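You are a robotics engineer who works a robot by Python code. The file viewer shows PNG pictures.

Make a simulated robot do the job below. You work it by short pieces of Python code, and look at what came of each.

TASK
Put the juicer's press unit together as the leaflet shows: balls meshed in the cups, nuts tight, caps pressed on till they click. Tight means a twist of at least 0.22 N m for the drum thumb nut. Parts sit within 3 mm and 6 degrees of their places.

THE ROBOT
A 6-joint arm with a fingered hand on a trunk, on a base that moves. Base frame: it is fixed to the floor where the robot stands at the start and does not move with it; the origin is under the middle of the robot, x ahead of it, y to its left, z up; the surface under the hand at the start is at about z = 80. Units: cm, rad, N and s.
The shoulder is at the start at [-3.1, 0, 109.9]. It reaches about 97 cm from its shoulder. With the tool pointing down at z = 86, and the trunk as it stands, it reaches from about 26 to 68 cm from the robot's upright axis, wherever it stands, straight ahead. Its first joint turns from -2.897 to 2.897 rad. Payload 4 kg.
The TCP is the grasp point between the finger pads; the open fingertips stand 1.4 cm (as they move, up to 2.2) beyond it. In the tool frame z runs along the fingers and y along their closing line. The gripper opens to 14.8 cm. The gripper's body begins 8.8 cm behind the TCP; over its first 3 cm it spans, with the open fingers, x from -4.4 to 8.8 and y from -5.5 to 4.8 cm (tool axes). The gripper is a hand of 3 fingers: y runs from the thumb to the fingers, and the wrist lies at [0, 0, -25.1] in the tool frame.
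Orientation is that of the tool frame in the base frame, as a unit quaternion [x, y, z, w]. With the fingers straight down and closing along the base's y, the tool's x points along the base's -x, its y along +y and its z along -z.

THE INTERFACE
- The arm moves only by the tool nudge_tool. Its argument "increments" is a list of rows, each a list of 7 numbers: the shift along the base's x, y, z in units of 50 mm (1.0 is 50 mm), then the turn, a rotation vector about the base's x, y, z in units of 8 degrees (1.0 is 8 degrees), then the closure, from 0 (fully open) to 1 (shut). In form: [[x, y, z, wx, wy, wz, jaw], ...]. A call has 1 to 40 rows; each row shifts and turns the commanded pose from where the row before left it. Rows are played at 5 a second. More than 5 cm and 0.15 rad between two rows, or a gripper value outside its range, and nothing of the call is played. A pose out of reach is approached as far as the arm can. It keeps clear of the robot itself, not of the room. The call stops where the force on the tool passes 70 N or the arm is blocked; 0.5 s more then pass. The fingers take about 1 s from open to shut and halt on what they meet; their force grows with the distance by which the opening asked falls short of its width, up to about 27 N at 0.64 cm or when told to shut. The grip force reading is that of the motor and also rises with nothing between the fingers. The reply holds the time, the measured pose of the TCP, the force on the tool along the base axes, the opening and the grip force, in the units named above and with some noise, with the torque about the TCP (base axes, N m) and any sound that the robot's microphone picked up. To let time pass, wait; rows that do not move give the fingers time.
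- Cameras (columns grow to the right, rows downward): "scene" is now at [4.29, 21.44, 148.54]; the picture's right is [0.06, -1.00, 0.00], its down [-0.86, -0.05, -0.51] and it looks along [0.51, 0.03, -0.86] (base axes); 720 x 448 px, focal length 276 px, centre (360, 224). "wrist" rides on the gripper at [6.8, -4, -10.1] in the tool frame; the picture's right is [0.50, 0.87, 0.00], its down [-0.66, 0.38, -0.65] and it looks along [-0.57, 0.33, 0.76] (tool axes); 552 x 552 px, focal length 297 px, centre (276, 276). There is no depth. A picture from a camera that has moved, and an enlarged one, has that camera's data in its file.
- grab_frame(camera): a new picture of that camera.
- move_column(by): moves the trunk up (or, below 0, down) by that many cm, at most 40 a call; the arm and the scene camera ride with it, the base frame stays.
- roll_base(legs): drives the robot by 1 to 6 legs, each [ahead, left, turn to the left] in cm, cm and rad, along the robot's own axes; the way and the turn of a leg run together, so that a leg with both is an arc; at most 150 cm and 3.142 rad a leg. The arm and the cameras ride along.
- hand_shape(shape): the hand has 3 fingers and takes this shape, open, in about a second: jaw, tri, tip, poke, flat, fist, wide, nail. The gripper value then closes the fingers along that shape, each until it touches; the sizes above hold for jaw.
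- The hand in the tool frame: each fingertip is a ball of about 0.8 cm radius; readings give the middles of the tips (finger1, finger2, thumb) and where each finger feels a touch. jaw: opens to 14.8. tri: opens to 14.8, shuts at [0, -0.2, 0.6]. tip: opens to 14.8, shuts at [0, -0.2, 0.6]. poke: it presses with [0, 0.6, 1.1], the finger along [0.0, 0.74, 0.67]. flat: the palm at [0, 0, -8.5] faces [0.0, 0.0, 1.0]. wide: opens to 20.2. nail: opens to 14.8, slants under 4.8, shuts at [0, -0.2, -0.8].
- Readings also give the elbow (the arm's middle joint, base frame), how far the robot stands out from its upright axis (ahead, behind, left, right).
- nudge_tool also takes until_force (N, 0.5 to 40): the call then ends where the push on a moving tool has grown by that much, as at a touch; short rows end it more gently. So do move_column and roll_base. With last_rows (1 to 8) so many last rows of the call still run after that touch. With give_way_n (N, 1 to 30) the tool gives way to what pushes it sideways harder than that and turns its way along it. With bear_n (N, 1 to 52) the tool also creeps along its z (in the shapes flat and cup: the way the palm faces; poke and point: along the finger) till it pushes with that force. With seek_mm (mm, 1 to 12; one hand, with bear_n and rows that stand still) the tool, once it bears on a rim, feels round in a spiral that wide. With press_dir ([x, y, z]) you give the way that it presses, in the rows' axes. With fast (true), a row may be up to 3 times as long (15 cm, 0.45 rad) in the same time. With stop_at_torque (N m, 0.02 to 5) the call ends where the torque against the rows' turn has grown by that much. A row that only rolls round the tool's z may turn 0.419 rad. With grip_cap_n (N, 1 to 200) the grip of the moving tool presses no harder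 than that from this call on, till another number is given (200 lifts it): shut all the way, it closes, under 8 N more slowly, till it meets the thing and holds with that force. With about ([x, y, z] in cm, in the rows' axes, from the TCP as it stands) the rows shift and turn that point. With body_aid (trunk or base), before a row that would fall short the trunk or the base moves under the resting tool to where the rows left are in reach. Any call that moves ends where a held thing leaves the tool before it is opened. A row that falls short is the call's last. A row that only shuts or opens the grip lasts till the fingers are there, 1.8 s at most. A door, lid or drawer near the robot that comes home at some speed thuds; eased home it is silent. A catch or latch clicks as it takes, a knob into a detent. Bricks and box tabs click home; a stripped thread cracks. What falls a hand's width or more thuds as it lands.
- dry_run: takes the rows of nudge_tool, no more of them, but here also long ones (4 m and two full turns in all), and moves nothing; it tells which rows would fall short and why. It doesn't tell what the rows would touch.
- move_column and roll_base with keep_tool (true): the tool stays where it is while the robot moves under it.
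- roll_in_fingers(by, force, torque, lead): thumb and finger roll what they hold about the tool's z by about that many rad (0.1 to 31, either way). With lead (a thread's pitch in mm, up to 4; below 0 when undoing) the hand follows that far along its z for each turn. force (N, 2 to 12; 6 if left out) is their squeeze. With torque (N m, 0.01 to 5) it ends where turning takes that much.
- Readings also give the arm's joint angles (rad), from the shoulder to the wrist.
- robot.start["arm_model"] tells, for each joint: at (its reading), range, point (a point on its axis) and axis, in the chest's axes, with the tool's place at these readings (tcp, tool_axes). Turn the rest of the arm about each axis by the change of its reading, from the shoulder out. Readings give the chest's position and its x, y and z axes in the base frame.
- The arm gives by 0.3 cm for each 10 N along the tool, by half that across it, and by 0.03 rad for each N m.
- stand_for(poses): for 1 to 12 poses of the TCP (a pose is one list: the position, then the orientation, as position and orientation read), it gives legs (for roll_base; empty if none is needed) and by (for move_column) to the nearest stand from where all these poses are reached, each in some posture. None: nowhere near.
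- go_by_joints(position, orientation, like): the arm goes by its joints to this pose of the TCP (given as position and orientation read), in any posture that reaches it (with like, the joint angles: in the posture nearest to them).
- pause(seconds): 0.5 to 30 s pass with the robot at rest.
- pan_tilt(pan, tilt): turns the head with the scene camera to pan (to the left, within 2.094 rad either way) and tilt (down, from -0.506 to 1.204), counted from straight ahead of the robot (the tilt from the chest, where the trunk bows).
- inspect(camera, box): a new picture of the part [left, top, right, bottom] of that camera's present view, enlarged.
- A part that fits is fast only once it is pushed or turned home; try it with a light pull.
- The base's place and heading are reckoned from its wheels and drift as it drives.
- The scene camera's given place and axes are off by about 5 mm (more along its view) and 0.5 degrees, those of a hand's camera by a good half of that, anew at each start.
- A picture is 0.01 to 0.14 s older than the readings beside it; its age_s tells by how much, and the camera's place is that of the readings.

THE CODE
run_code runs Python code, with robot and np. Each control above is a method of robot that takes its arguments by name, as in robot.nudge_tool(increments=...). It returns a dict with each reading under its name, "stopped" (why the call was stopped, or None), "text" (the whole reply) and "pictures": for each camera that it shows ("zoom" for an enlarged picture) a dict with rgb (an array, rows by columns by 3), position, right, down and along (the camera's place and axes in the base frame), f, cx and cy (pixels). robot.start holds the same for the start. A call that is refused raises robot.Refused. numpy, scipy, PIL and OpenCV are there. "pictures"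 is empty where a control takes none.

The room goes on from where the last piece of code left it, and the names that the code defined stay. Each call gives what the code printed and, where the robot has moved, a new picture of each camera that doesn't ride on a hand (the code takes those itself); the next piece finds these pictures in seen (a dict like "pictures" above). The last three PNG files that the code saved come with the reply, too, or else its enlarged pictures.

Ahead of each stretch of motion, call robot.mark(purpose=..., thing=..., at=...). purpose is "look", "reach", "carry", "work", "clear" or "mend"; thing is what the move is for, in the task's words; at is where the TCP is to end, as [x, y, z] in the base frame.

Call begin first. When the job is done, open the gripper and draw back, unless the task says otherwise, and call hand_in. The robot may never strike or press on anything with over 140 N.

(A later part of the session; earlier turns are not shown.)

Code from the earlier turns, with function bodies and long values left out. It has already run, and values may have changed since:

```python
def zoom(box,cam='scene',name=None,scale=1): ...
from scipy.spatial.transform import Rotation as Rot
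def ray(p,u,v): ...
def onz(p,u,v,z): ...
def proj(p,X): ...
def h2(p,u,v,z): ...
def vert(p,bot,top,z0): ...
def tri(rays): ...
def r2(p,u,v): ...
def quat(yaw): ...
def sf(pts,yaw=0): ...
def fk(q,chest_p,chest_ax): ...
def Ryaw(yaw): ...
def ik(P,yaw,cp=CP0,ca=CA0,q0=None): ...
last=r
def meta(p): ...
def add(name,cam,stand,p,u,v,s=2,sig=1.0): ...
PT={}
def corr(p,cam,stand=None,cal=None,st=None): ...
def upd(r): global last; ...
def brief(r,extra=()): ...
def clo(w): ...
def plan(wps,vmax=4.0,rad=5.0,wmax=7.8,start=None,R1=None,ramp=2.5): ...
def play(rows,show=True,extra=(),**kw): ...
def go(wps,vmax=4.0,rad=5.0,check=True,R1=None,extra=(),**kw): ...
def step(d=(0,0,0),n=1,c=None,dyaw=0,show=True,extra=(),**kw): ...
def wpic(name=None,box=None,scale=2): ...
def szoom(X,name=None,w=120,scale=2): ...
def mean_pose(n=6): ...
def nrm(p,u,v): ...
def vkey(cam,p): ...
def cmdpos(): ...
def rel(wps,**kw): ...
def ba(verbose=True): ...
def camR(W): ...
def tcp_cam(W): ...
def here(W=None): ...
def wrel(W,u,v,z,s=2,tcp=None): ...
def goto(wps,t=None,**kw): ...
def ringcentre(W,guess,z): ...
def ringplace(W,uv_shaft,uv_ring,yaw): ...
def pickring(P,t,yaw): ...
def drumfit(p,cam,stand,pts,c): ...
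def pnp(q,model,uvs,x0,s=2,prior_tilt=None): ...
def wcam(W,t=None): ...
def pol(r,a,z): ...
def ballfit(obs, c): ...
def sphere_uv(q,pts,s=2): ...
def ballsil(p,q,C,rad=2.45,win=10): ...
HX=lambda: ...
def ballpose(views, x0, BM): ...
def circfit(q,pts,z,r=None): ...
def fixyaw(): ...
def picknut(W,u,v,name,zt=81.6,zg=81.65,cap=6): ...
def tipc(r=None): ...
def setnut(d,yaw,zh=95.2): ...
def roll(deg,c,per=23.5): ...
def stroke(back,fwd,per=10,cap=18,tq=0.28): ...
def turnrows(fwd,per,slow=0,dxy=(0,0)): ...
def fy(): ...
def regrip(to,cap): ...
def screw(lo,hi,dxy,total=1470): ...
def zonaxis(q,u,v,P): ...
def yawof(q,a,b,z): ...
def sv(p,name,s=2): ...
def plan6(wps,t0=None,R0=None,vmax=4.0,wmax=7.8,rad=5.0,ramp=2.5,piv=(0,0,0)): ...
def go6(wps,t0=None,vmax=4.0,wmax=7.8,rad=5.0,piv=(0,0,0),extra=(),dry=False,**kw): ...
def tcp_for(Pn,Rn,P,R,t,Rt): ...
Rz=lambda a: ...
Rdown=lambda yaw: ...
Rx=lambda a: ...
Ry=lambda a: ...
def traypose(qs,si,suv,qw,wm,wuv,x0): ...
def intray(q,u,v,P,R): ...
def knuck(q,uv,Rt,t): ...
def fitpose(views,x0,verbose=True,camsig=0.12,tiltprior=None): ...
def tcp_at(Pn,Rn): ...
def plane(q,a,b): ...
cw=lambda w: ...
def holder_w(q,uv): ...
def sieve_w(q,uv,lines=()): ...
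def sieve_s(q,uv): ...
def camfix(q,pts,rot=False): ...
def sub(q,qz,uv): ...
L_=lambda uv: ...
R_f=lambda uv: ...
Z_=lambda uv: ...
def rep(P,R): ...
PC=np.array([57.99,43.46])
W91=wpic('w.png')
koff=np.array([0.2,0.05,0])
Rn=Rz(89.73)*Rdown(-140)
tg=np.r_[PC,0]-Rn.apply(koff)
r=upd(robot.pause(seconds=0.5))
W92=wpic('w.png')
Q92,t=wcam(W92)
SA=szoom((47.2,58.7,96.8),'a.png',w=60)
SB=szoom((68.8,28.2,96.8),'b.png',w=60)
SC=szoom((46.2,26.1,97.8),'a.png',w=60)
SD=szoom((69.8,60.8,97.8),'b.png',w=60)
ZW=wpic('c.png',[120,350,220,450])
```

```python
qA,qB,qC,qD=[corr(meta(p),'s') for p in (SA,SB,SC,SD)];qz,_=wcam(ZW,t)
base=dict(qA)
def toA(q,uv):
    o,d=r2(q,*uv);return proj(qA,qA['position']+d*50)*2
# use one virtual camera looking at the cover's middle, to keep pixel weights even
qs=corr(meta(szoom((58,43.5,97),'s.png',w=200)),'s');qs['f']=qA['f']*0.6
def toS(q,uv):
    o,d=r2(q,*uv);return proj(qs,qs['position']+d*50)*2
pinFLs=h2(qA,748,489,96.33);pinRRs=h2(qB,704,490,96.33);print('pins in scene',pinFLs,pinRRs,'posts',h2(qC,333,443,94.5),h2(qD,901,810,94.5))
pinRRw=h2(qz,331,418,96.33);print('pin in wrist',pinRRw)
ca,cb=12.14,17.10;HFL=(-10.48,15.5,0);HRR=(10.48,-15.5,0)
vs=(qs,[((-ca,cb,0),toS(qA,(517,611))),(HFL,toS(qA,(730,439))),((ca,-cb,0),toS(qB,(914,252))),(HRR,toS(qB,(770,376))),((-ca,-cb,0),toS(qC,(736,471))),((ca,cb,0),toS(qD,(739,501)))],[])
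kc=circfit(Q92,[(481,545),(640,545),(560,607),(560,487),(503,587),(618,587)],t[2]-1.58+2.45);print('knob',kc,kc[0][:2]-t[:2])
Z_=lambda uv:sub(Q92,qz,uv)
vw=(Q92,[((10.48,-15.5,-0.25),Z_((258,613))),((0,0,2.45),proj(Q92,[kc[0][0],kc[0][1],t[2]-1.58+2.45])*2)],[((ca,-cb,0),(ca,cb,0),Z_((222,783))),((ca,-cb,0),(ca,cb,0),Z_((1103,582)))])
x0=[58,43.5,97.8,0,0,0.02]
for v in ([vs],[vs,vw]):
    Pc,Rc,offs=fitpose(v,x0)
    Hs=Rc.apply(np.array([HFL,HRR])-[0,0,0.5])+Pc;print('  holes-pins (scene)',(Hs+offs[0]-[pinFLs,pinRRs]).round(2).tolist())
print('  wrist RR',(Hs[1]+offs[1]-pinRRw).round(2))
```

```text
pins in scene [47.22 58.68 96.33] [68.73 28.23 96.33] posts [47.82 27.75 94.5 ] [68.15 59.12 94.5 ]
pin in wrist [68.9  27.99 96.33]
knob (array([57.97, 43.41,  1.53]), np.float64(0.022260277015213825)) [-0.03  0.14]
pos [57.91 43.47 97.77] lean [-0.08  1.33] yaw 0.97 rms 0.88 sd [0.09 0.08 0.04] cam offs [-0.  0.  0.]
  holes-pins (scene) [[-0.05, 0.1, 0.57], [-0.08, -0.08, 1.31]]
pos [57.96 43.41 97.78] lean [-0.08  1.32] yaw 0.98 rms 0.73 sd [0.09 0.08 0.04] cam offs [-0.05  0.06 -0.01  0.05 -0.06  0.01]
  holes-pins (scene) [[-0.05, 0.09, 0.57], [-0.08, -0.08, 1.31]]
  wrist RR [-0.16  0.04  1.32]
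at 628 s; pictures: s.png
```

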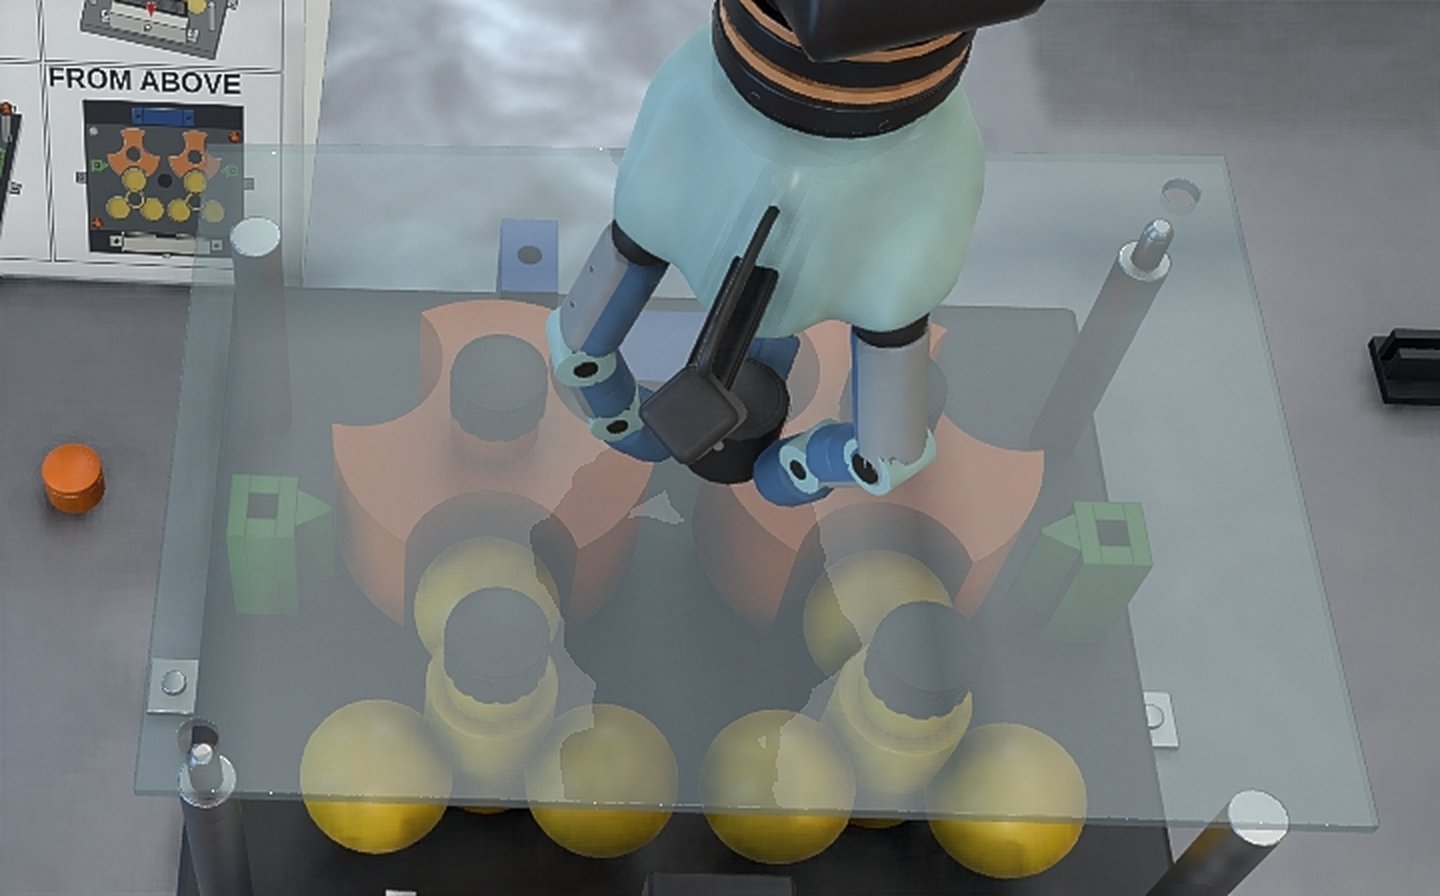

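```python
Rt=Rot.from_quat(last['orientation'])
Pn=Pc+[0.09,-0.01,-0.45];tn,Rn=tcp_for(Pn,Rz(1.12),Pc,Rc,t,Rt)
go6([(tn,Rn,None)],t0=t,wmax=2,vmax=0.5,show=False)
r=step((0,0,-2.7),n=9,until_force=3.5,extra=('fingertips',))
r=upd(robot.pause(seconds=0.5));brief(r)
W93=wpic();Q93,t=wcam(W93);print(t)
SA=szoom((47.2,58.7,95.5),'a.png',w=60);SB=szoom((68.8,28.2,95.5),'b.png',w=60)
```

```text
t 631.2 p [58.02, 43.26, 96.65] yaw -49.9 tilt [0.22 1.29] F [0.6, 0.2, -4.3] T [-0.01, -0.01, -0.01] w 2.81 gf 11.0 STOP: stopped in row 9: the force on the tool changed by as much as was asked; the commanded pose now lies on the row's line, as far along as the tool got
    fingertips: [[1.95, 1.18, 0.56], [-1.55, 0.99, 0.55], [-0.01, -2.17, 0.59]]
    touch: [[1.51, 0.95, 0.51], [-0.93, 0.76, 0.58], [0.15, -1.51, 0.52]]
    joints allow a turn about the tool's z of: [3.316, -2.618]
    stopped in row 9: the force on the tool changed by as much as was asked; the commanded pose now lies on the row's line, as far along as the tool got
t 631.7 p [58.02, 43.26, 96.65] yaw -49.9 tilt [0.22 1.29] F [0.3, -0.6, -5.1] T [-0.03, -0.01, -0.03] w 2.81 gf 11.1  
    mean force: [0.12, 0.32, -4.16]
    touch: [[1.52, 0.96, 0.55], [-0.98, 0.86, 0.5], [0.18, -1.53, 0.56]]
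[58.09 43.26 96.72]
at 632 s; pictures: scene, a.png, b.png
```

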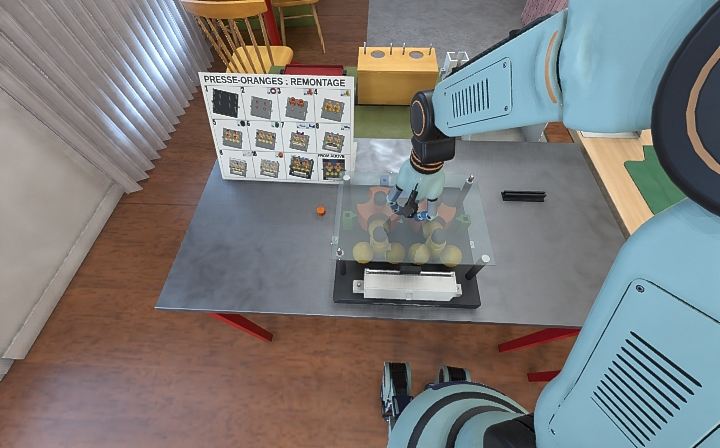

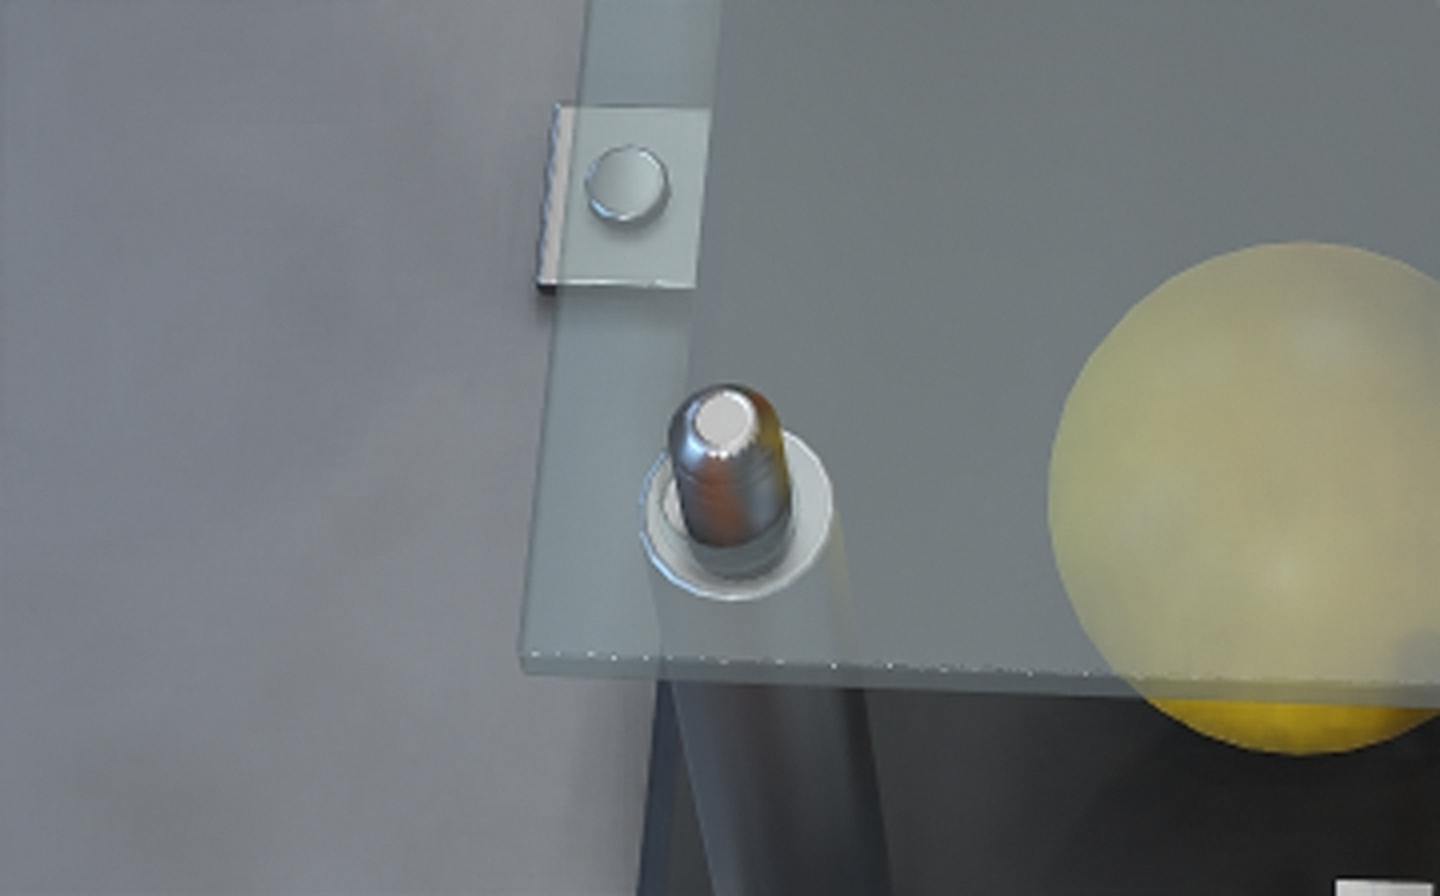

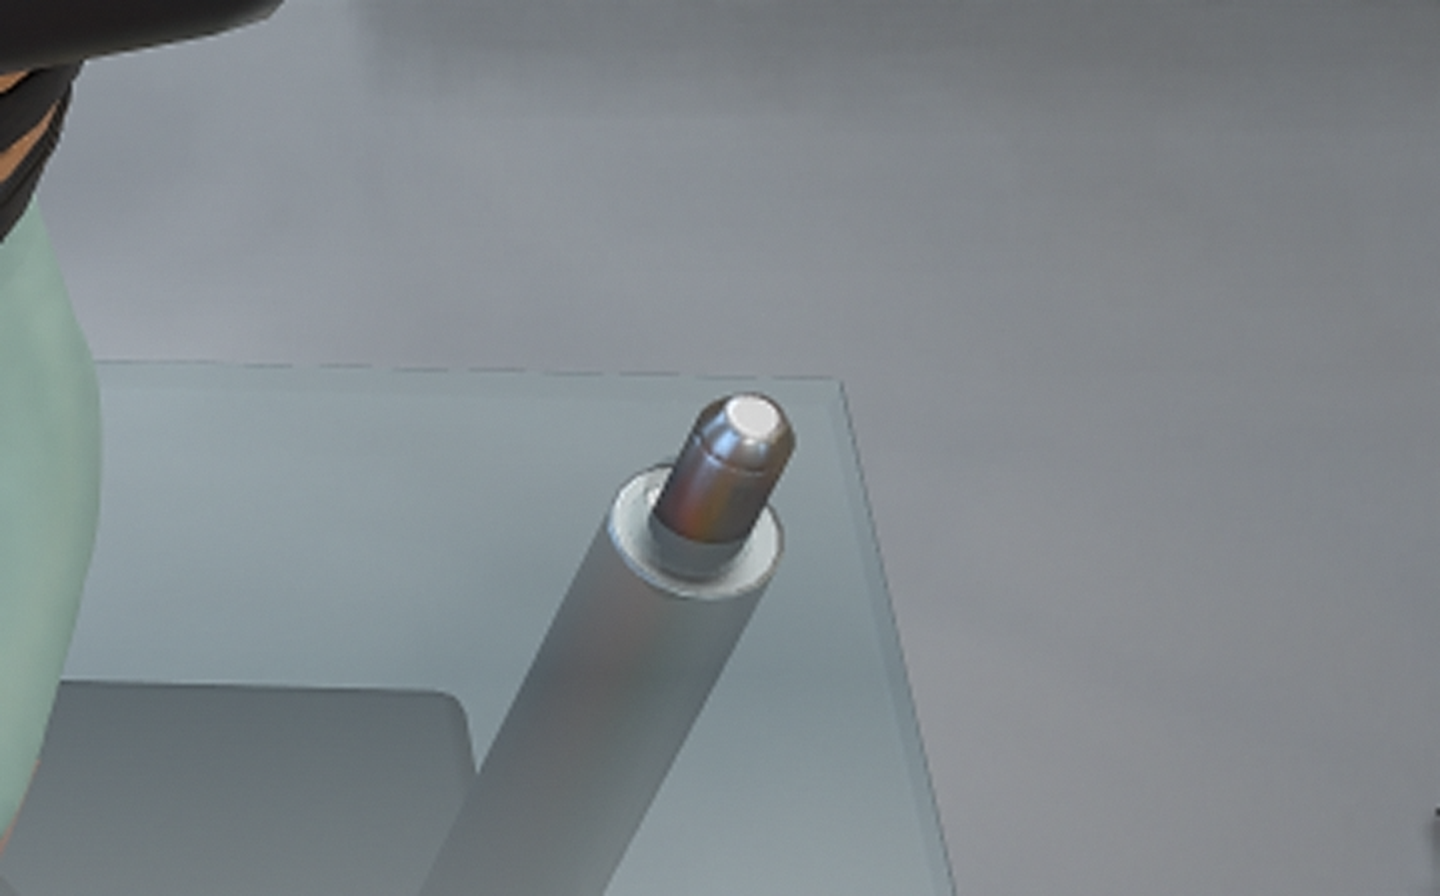

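```python
robot.mark(purpose='clear',thing='clear cover',at=[58.1,43.3,100])
step((0,0,-0.05),n=2,c=clo(4.4),show=False)
C1=np.array([66.72,67.25])
robot.mark(purpose='reach',thing='orange cap',at=[66.72,67.25,81.6])
t=here()
go6([((58.1,43.4,101),None,clo(4.4)),((*(C1+[0,0.8]),100.5),Rdown(-59),clo(3.8)),((*(C1+[0,0.4]),90),Rdown(-59),None),((*C1,84.3),Rdown(-59),None)],t0=t,vmax=4.0,rad=3)
W94=wpic();Q94,t=wcam(W94);print(t)
Z94=wpic('w.png',[176,130,376,330])
S94=szoom((62,62,90),'s.png',w=160)
```

```text
t 636.1 p [66.71, 67.22, 84.25] yaw -59.0 tilt [ 0.04 -0.16] F [0.4, 0.0, 0.5] T [-0.03, 0.02, -0.02] w 3.88 gf 0.1  
    joints allow a turn about the tool's z of: [2.793, -3.142]
[66.75 67.26 84.29]
at 636 s; pictures: scene, w.png, s.png
```

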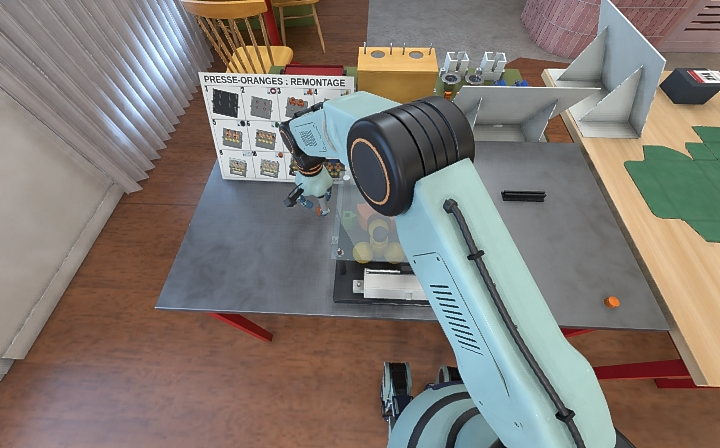

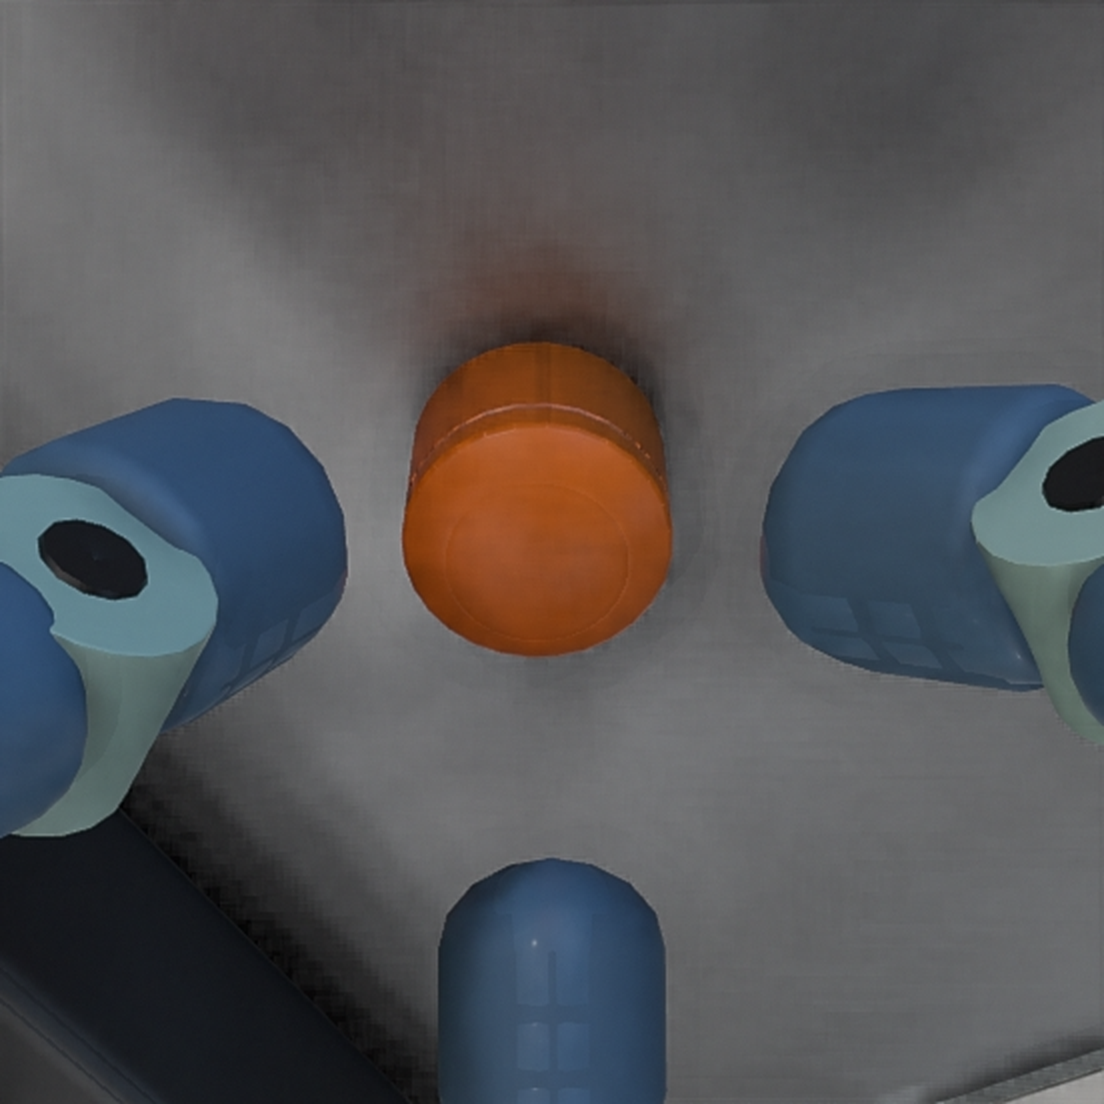

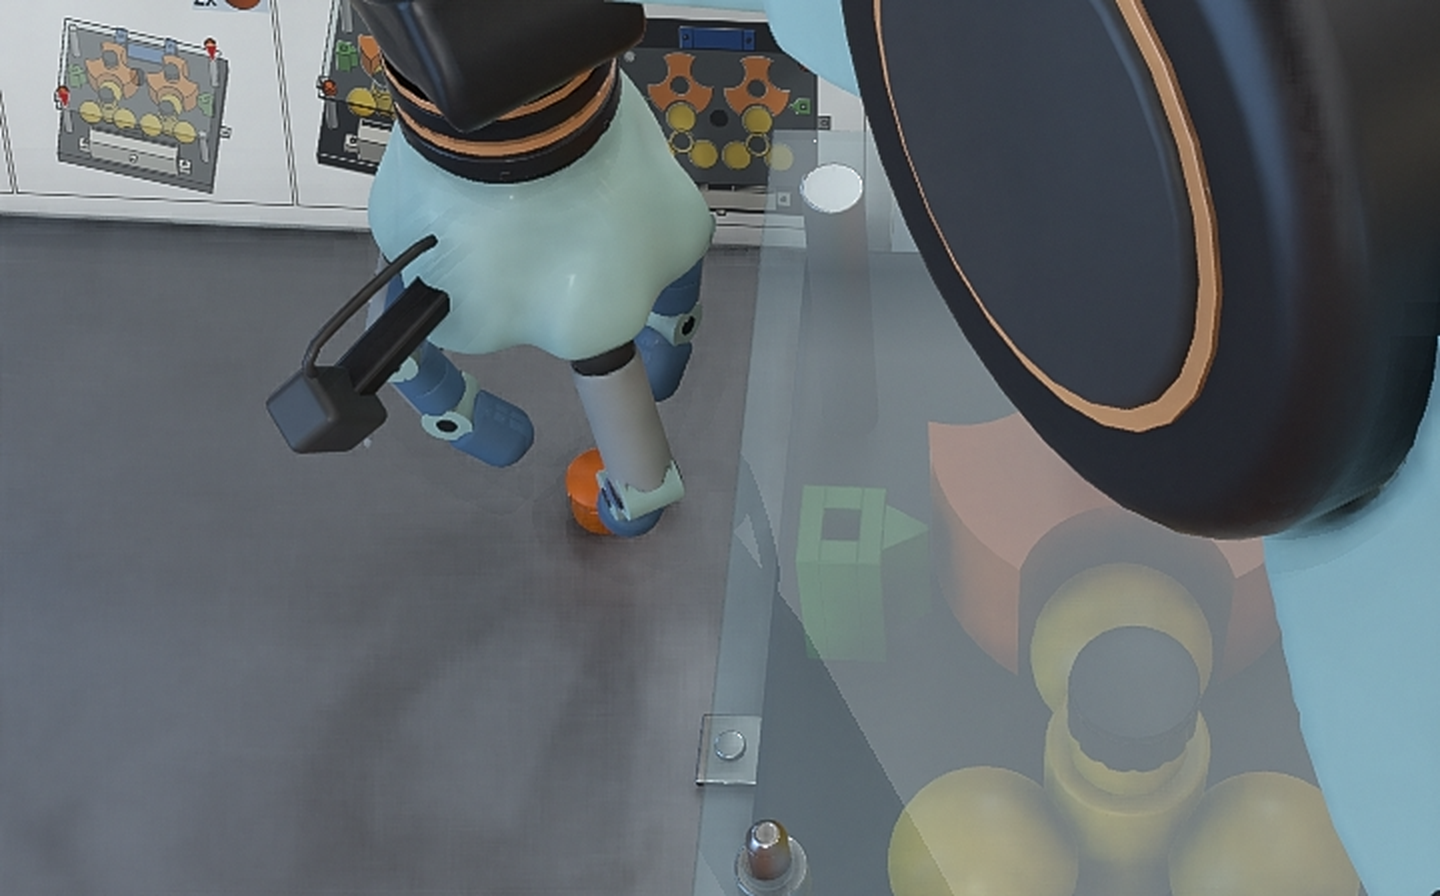

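```python
qz,_=wcam(Z94,t)
cb_=circfit(qz,[(540,342),(470,358),(610,361),(430,400),(650,402)],79.98);print('base',cb_)
for z in (81.3,81.5,81.7): print(z,circfit(qz,[(403,535),(673,533),(540,657),(540,420),(440,455),(635,453)],z),circfit(qz,[(447,563),(630,560),(538,486),(540,640)],z+0.25))
```

```text
base (array([66.69, 67.13,  1.18]), np.float64(0.013277170465525456))
81.3 (array([66.81, 67.05,  1.22]), np.float64(0.01575952633373978)) (array([66.87, 67.02,  0.8 ]), np.float64(0.007109608103560094))
81.5 (array([66.7 , 67.11,  1.2 ]), np.float64(0.015510867696836073)) (array([66.76, 67.09,  0.79]), np.float64(0.00699517359619084))
81.7 (array([66.6 , 67.17,  1.18]), np.float64(0.015262209062422594)) (array([66.65, 67.15,  0.78]), np.float64(0.006880739089216048))
at 636 s; pictures: none, as the robot has not moved
```

```python
goto([((66.70,67.12,83.2),-59,None),((66.70,67.12,82.15),-59,None)],t=t,vmax=2.5)
r=step((0,0,-0.55),n=2,until_force=2)
r=step(n=3,c=1.0,grip_cap_n=6,extra=('fingertips',))
W95=wpic();Q95,t=wcam(W95);print(t)
Z95=wpic('w.png',[176,130,376,330])
```

```text
t 637.0 p [66.76, 67.09, 82.12] yaw -59.0 tilt [ 0.1  -0.06] F [0.5, -0.7, -0.9] T [-0.02, -0.01, 0.06] w 3.88 gf 0.0  
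    joints allow a turn about the tool's z of: [2.793, -3.142]
t 637.9 p [66.72, 66.91, 81.6] yaw -59.0 tilt [ 0.1  -0.06] F [0.7, 0.2, 0.1] T [0.0, -0.02, -0.01] w 3.88 gf 0.1  
    joints allow a turn about the tool's z of: [2.793, -3.142]
t 639.5 p [66.71, 66.91, 81.62] yaw -58.9 tilt [ 0.14 -0.21] F [0.2, -0.3, -0.6] T [0.01, 0.03, 0.02] w 1.95 gf 5.8  
    mean force: [-0.07, -0.08, 0.18]
    fingertips: [[1.52, 0.95, 0.62], [-1.52, 0.83, 0.52], [0.04, -1.57, 0.56]]
    touch: [[1.14, 0.58, 0.44], [-0.95, 0.56, 0.49], [0.02, -1.02, 0.43]]
    joints allow a turn about the tool's z of: [2.793, -3.142]
[66.72 67.06 81.59]
at 640 s; pictures: scene, w.png
```

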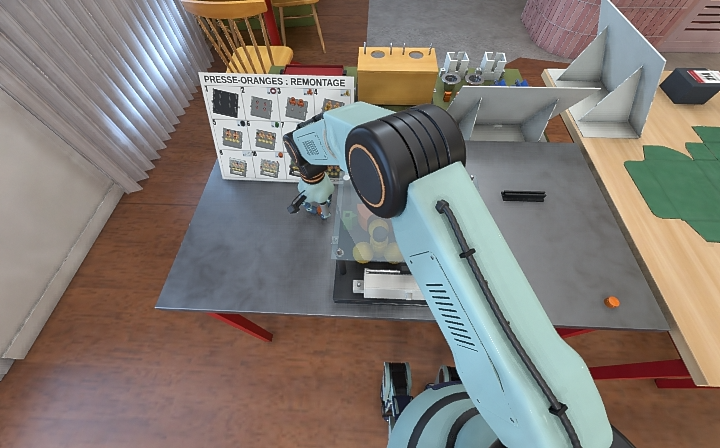

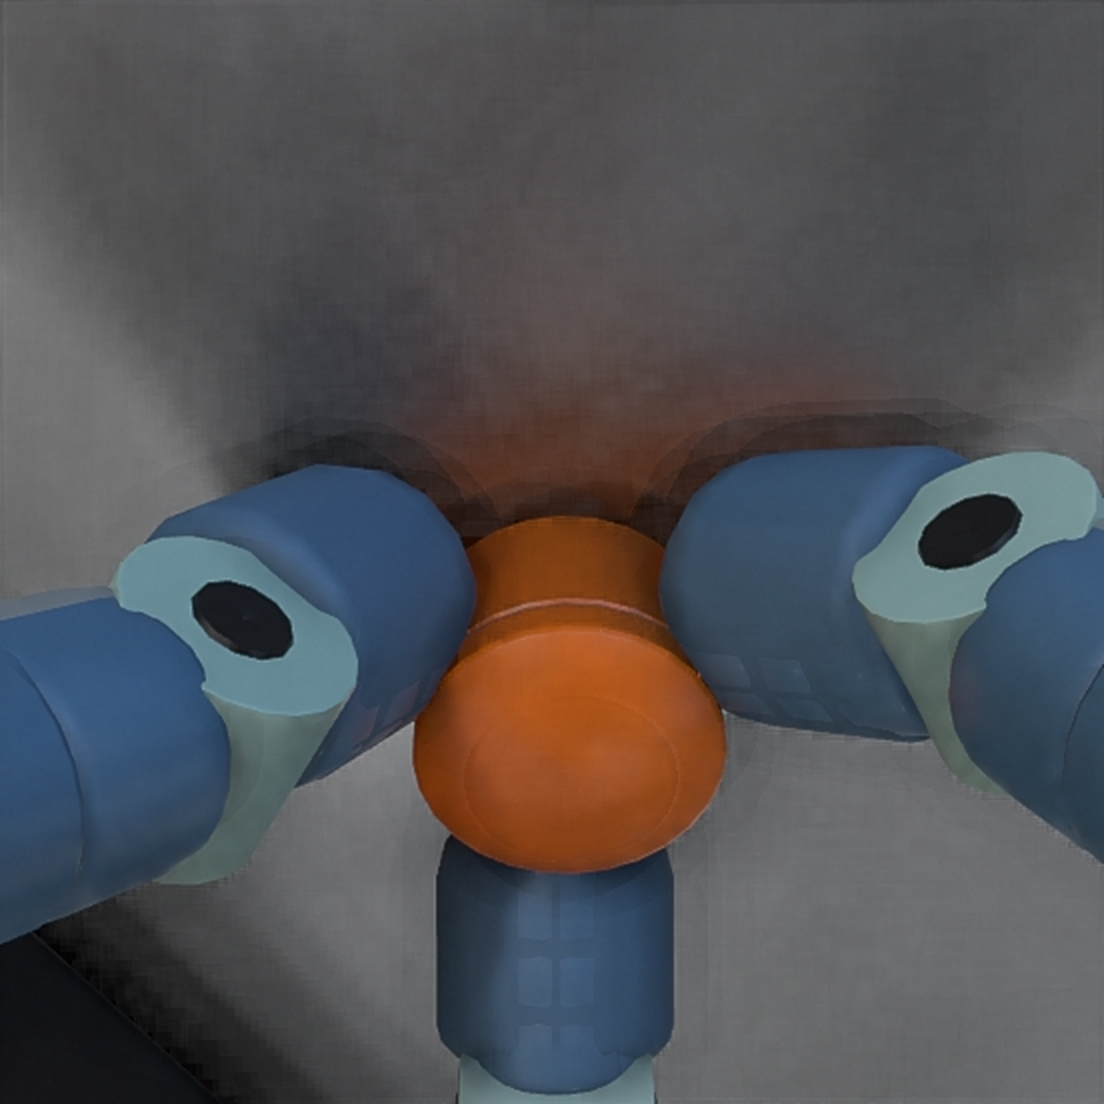

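```python
def cappose(Z,t,base,rim):
    qz,_=wcam(Z,t)
    b=circfit(qz,base,t[2]-1.62,r=1.18);r_=circfit(qz,rim,t[2]-1.62+1.52)
    print('base',b[0][:2]-t[:2],'rim',r_[0][:2]-t[:2],r_[0][2]);return b[0][:2],r_[0][:2],qz
b_,r_,_=cappose(Z95,t,[(566,516),(500,529),(632,528),(470,548),(665,547)],[(414,750),(726,742),(570,873),(568,626),(460,659),(680,655)])
off=(b_+r_)/2-t[:2];tg=PT['postFL'][:2]-off
robot.mark(purpose='carry',thing='orange cap',at=[float(tg[0]),float(tg[1]),96.7])
go6([((66.3,67.9,88),None,None),((62,67.5,101.5),None,None),((*tg,102),None,None),((*tg,100.3),None,None)],t0=t,vmax=4.0,rad=4)
W96=wpic();Q96,t=wcam(W96);print(t)
Z96=wpic('w.png',[176,130,376,330])
S96=szoom((47.2,58.7,97.5),'s.png',w=70)
```

```text
base [ 0.25 -0.04] rim [ 0.28 -0.04] 1.2091031903038048
t 642.3 p [47.15, 58.79, 100.45] yaw -58.9 tilt [-0.21 -0.14] F [0.4, 0.4, -0.3] T [-0.01, -0.01, 0.03] w 1.98 gf 6.0  
    touch: [[1.02, 0.48, 0.47], [-0.96, 0.62, 0.49], [0.0, -1.04, 0.55]]
    joints allow a turn about the tool's z of: [2.618, -3.316]
[ 46.99  58.81 100.37]
at 642 s; pictures: scene, w.png, s.png
```

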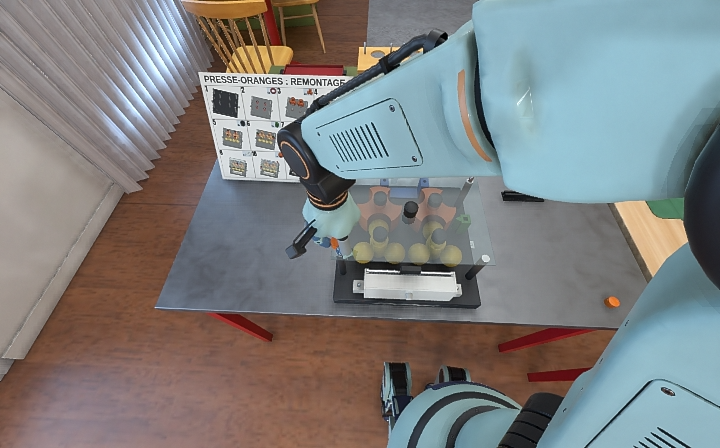

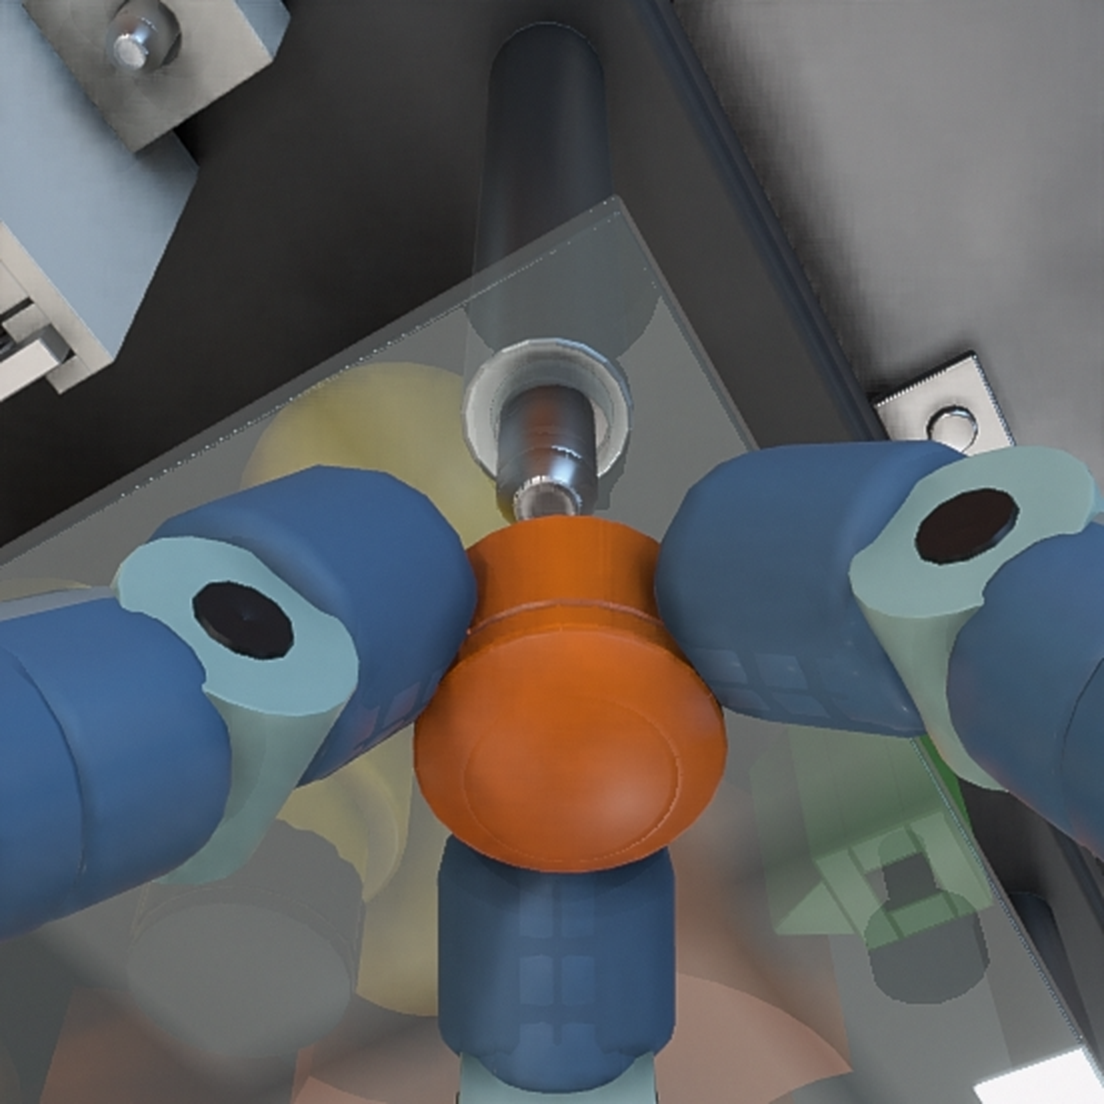

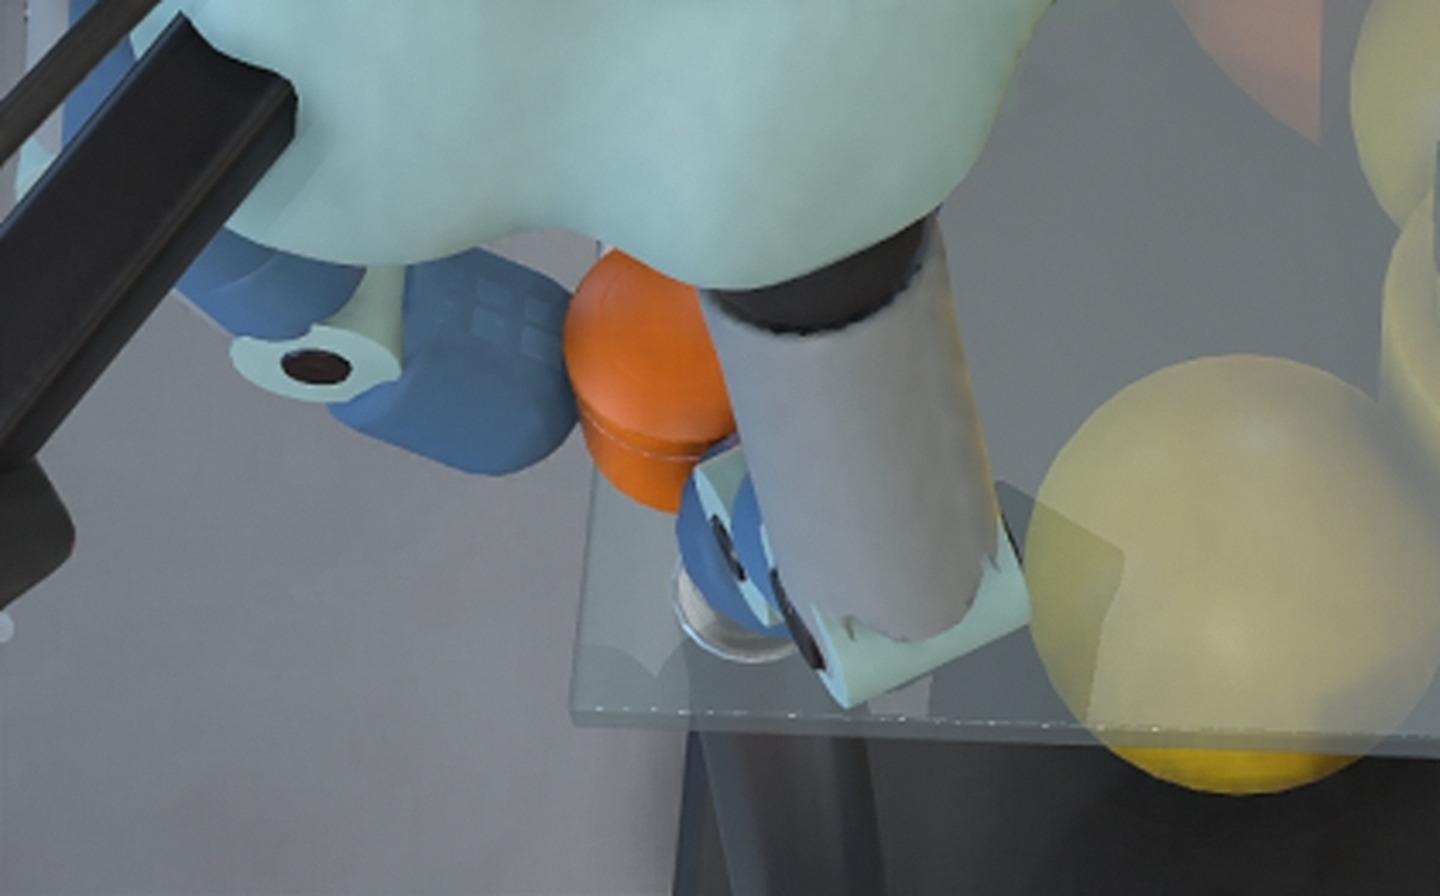

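```python
b_,r_,qz=cappose(Z96,t,[(566,516),(500,529),(632,528),(470,548),(662,545)],[(415,750),(727,742),(570,872),(568,628),(460,660),(680,655)])
p1=h2(qz,547,506,96.33);p2=circfit(qz,[(461,420),(633,420),(547,338),(487,361),(608,361)],94.47);print('pin',p1,p2,'cap',b_,r_)
print('post foot',circfit(qz,[(547,22),(505,40),(590,40),(490,72),(603,72)],83.45))
qs=corr(meta(S96),'s')
print('scene cap rim',circfit(qs,[(564,340),(582,395),(630,432),(690,443),(580,285),(612,250)],t[2]-0.1,r=1.19),'base',circfit(qs,[(595,465),(630,497),(676,513)],t[2]-1.62,r=1.18),'post',circfit(qs,[(673,590),(690,635),(750,661),(790,650)],94.47,r=0.93))
```

```text
base [ 0.24 -0.04] rim [ 0.28 -0.04] 1.1998856017090829
pin [47.26 58.57 96.33] (array([47.31, 58.55,  0.89]), np.float64(0.003197487677332189)) cap [47.23 58.77] [47.27 58.78]
post foot (array([47.24, 58.61,  0.89]), np.float64(0.016319310195687886))
scene cap rim (array([47.14, 58.92,  1.5 ]), np.float64(0.007134899138991013)) base (array([47.12, 58.95,  1.5 ]), np.float64(0.002715807793189695)) post (array([47.26, 58.69,  1.5 ]), np.float64(0.03125472341097457))
at 642 s; pictures: none, as the robot has not moved
```

```python
step((0.06,-0.22,-1.9),n=3,show=False)
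r=step((0,0,-2.0),n=8,until_force=3,extra=('fingertips',))
W97=wpic();Q97,t=wcam(W97);print(t,'cap bottom',t[2]-1.62)
Z97=wpic('w.png',[176,130,376,330])
S97=szoom((47.2,58.7,96.5),'s.png',w=70)
```

```text
t 645.5 p [46.94, 58.53, 96.6] yaw -58.9 tilt [-0.31 -0.09] F [0.1, 0.8, 0.8] T [-0.02, -0.01, -0.01] w 1.94 gf 6.1 STOP: stopped in row 8: the force on the tool changed by as much as was asked; the commanded pose now lies on the row's line, as far along as the tool got
    fingertips: [[1.49, 1.07, 0.55], [-1.6, 0.93, 0.53], [0.04, -1.57, 0.56]]
    touch: [[1.04, 0.59, 0.45], [-1.01, 0.71, 0.54], [0.07, -0.99, 0.53]]
    joints allow a turn about the tool's z of: [2.618, -3.316]
    stopped in row 8: the force on the tool changed by as much as was asked; the commanded pose now lies on the row's line, as far along as the tool got
[46.91 58.58 96.66] cap bottom 95.036988368035
at 646 s; pictures: scene, w.png, s.png
```

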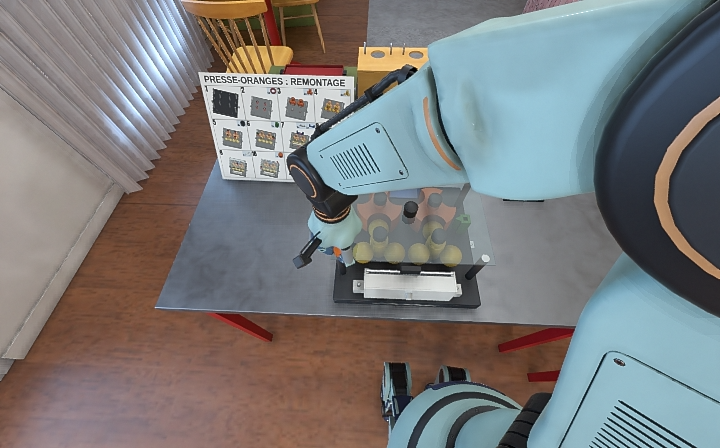

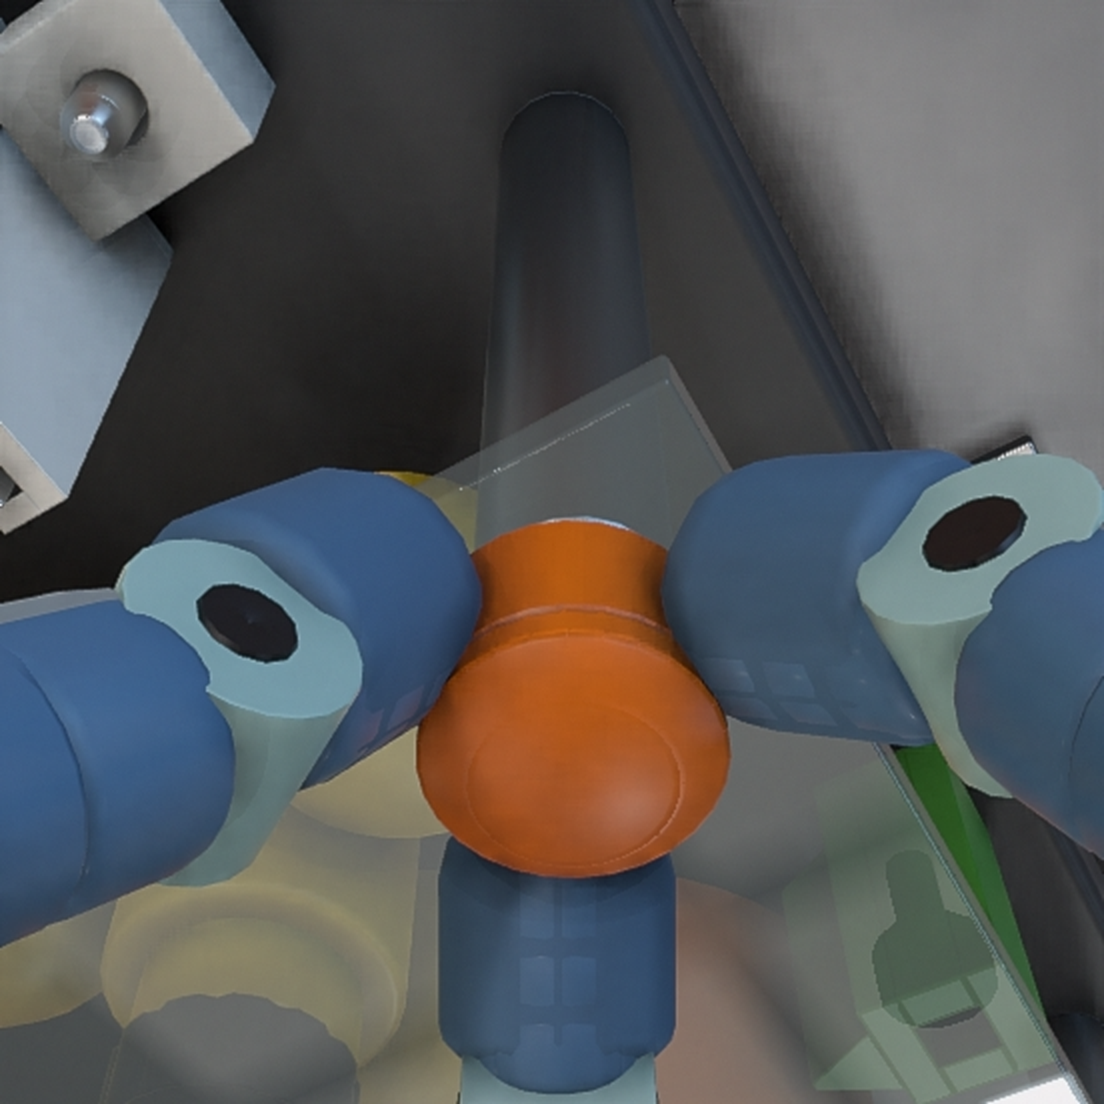

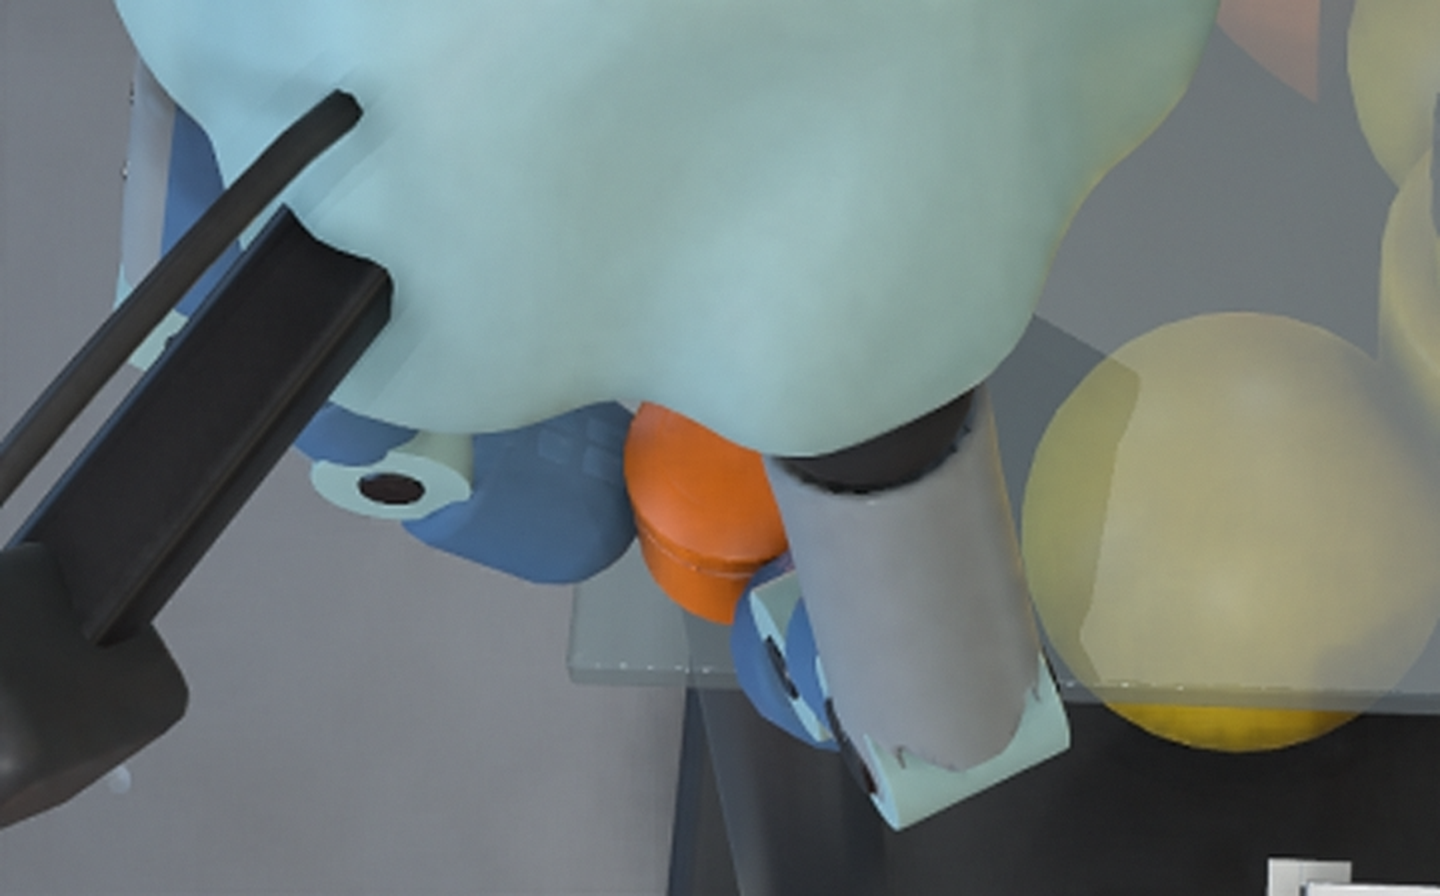

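```python
robot.mark(purpose='work',thing='orange cap',at=[46.9,58.6,96.3])
step(n=2,c=1.0,grip_cap_n=20,show=False)
r=step((0,0,-1.2),n=8,until_force=20,extra=('fingertips',))
print(r['text'])
Z98=wpic('w.png',[176,130,376,330])
```

```text
t 648.0 p [46.95, 58.56, 96.69] yaw -59.1 tilt [-0.03  0.41] F [1.2, -1.3, 2.5] T [0.06, -0.02, 0.01] w 2.07 gf 20.3 STOP: stopped in row 7: the force on the tool changed by as much as was asked; the commanded pose now lies on the row's line, as far along as the tool got
    fingertips: [[1.43, 0.9, 0.48], [-1.47, 0.78, 0.37], [0.0, -1.38, 0.4]]
    touch: [[1.16, 0.64, 0.6], [-1.09, 0.61, 0.43], [0.06, -0.95, 0.39]]
    joints allow a turn about the tool's z of: [2.618, -3.316]
    stopped in row 7: the force on the tool changed by as much as was asked; the commanded pose now lies on the row's line, as far along as the tool got
time_s: 648.0
position: [46.95, 58.56, 96.69]
orientation: [0.493, 0.87, 0.003, -0.002]
contact_force: [1.2, -1.3, 2.5]
wrist_torque: [0.06, -0.02, 0.01]
grip_width: 2.07
grip_force: 20.3
shape: tip
fingertips: [[1.43, 0.9, 0.48], [-1.47, 0.78, 0.37], [0.0, -1.38, 0.4]]
touch: [[1.16, 0.64, 0.6], [-1.09, 0.61, 0.43], [0.06, -0.95, 0.39]]
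joint angles: [-0.764, 0.208, 0.0, 2.066, -0.147, 0.756, 0.316]
elbow: [29.37, 38.52, 144.1]
joints allow a turn about the tool's z of: [2.618, -3.316]
trunk travel left (down, up): [-25.1, 6.6]
robot x, y, heading: [18.81, 30.46, -0.007]
stands out: [34.1, 29.2, 34.1, 26.0]
chest position: [12.65, 30.68, 110.4]
chest axes: [[0.9881, -0.0071, -0.1534], [0.0072, 1.0, 0.0002], [0.1534, -0.0013, 0.9882]]
head pan, tilt: [0.065, 1.035]
stopped in row 7: the force on the tool changed by as much as was asked; the commanded pose now lies on the row's line, as far along as the tool got
at 648 s; pictures: scene, w.png
```

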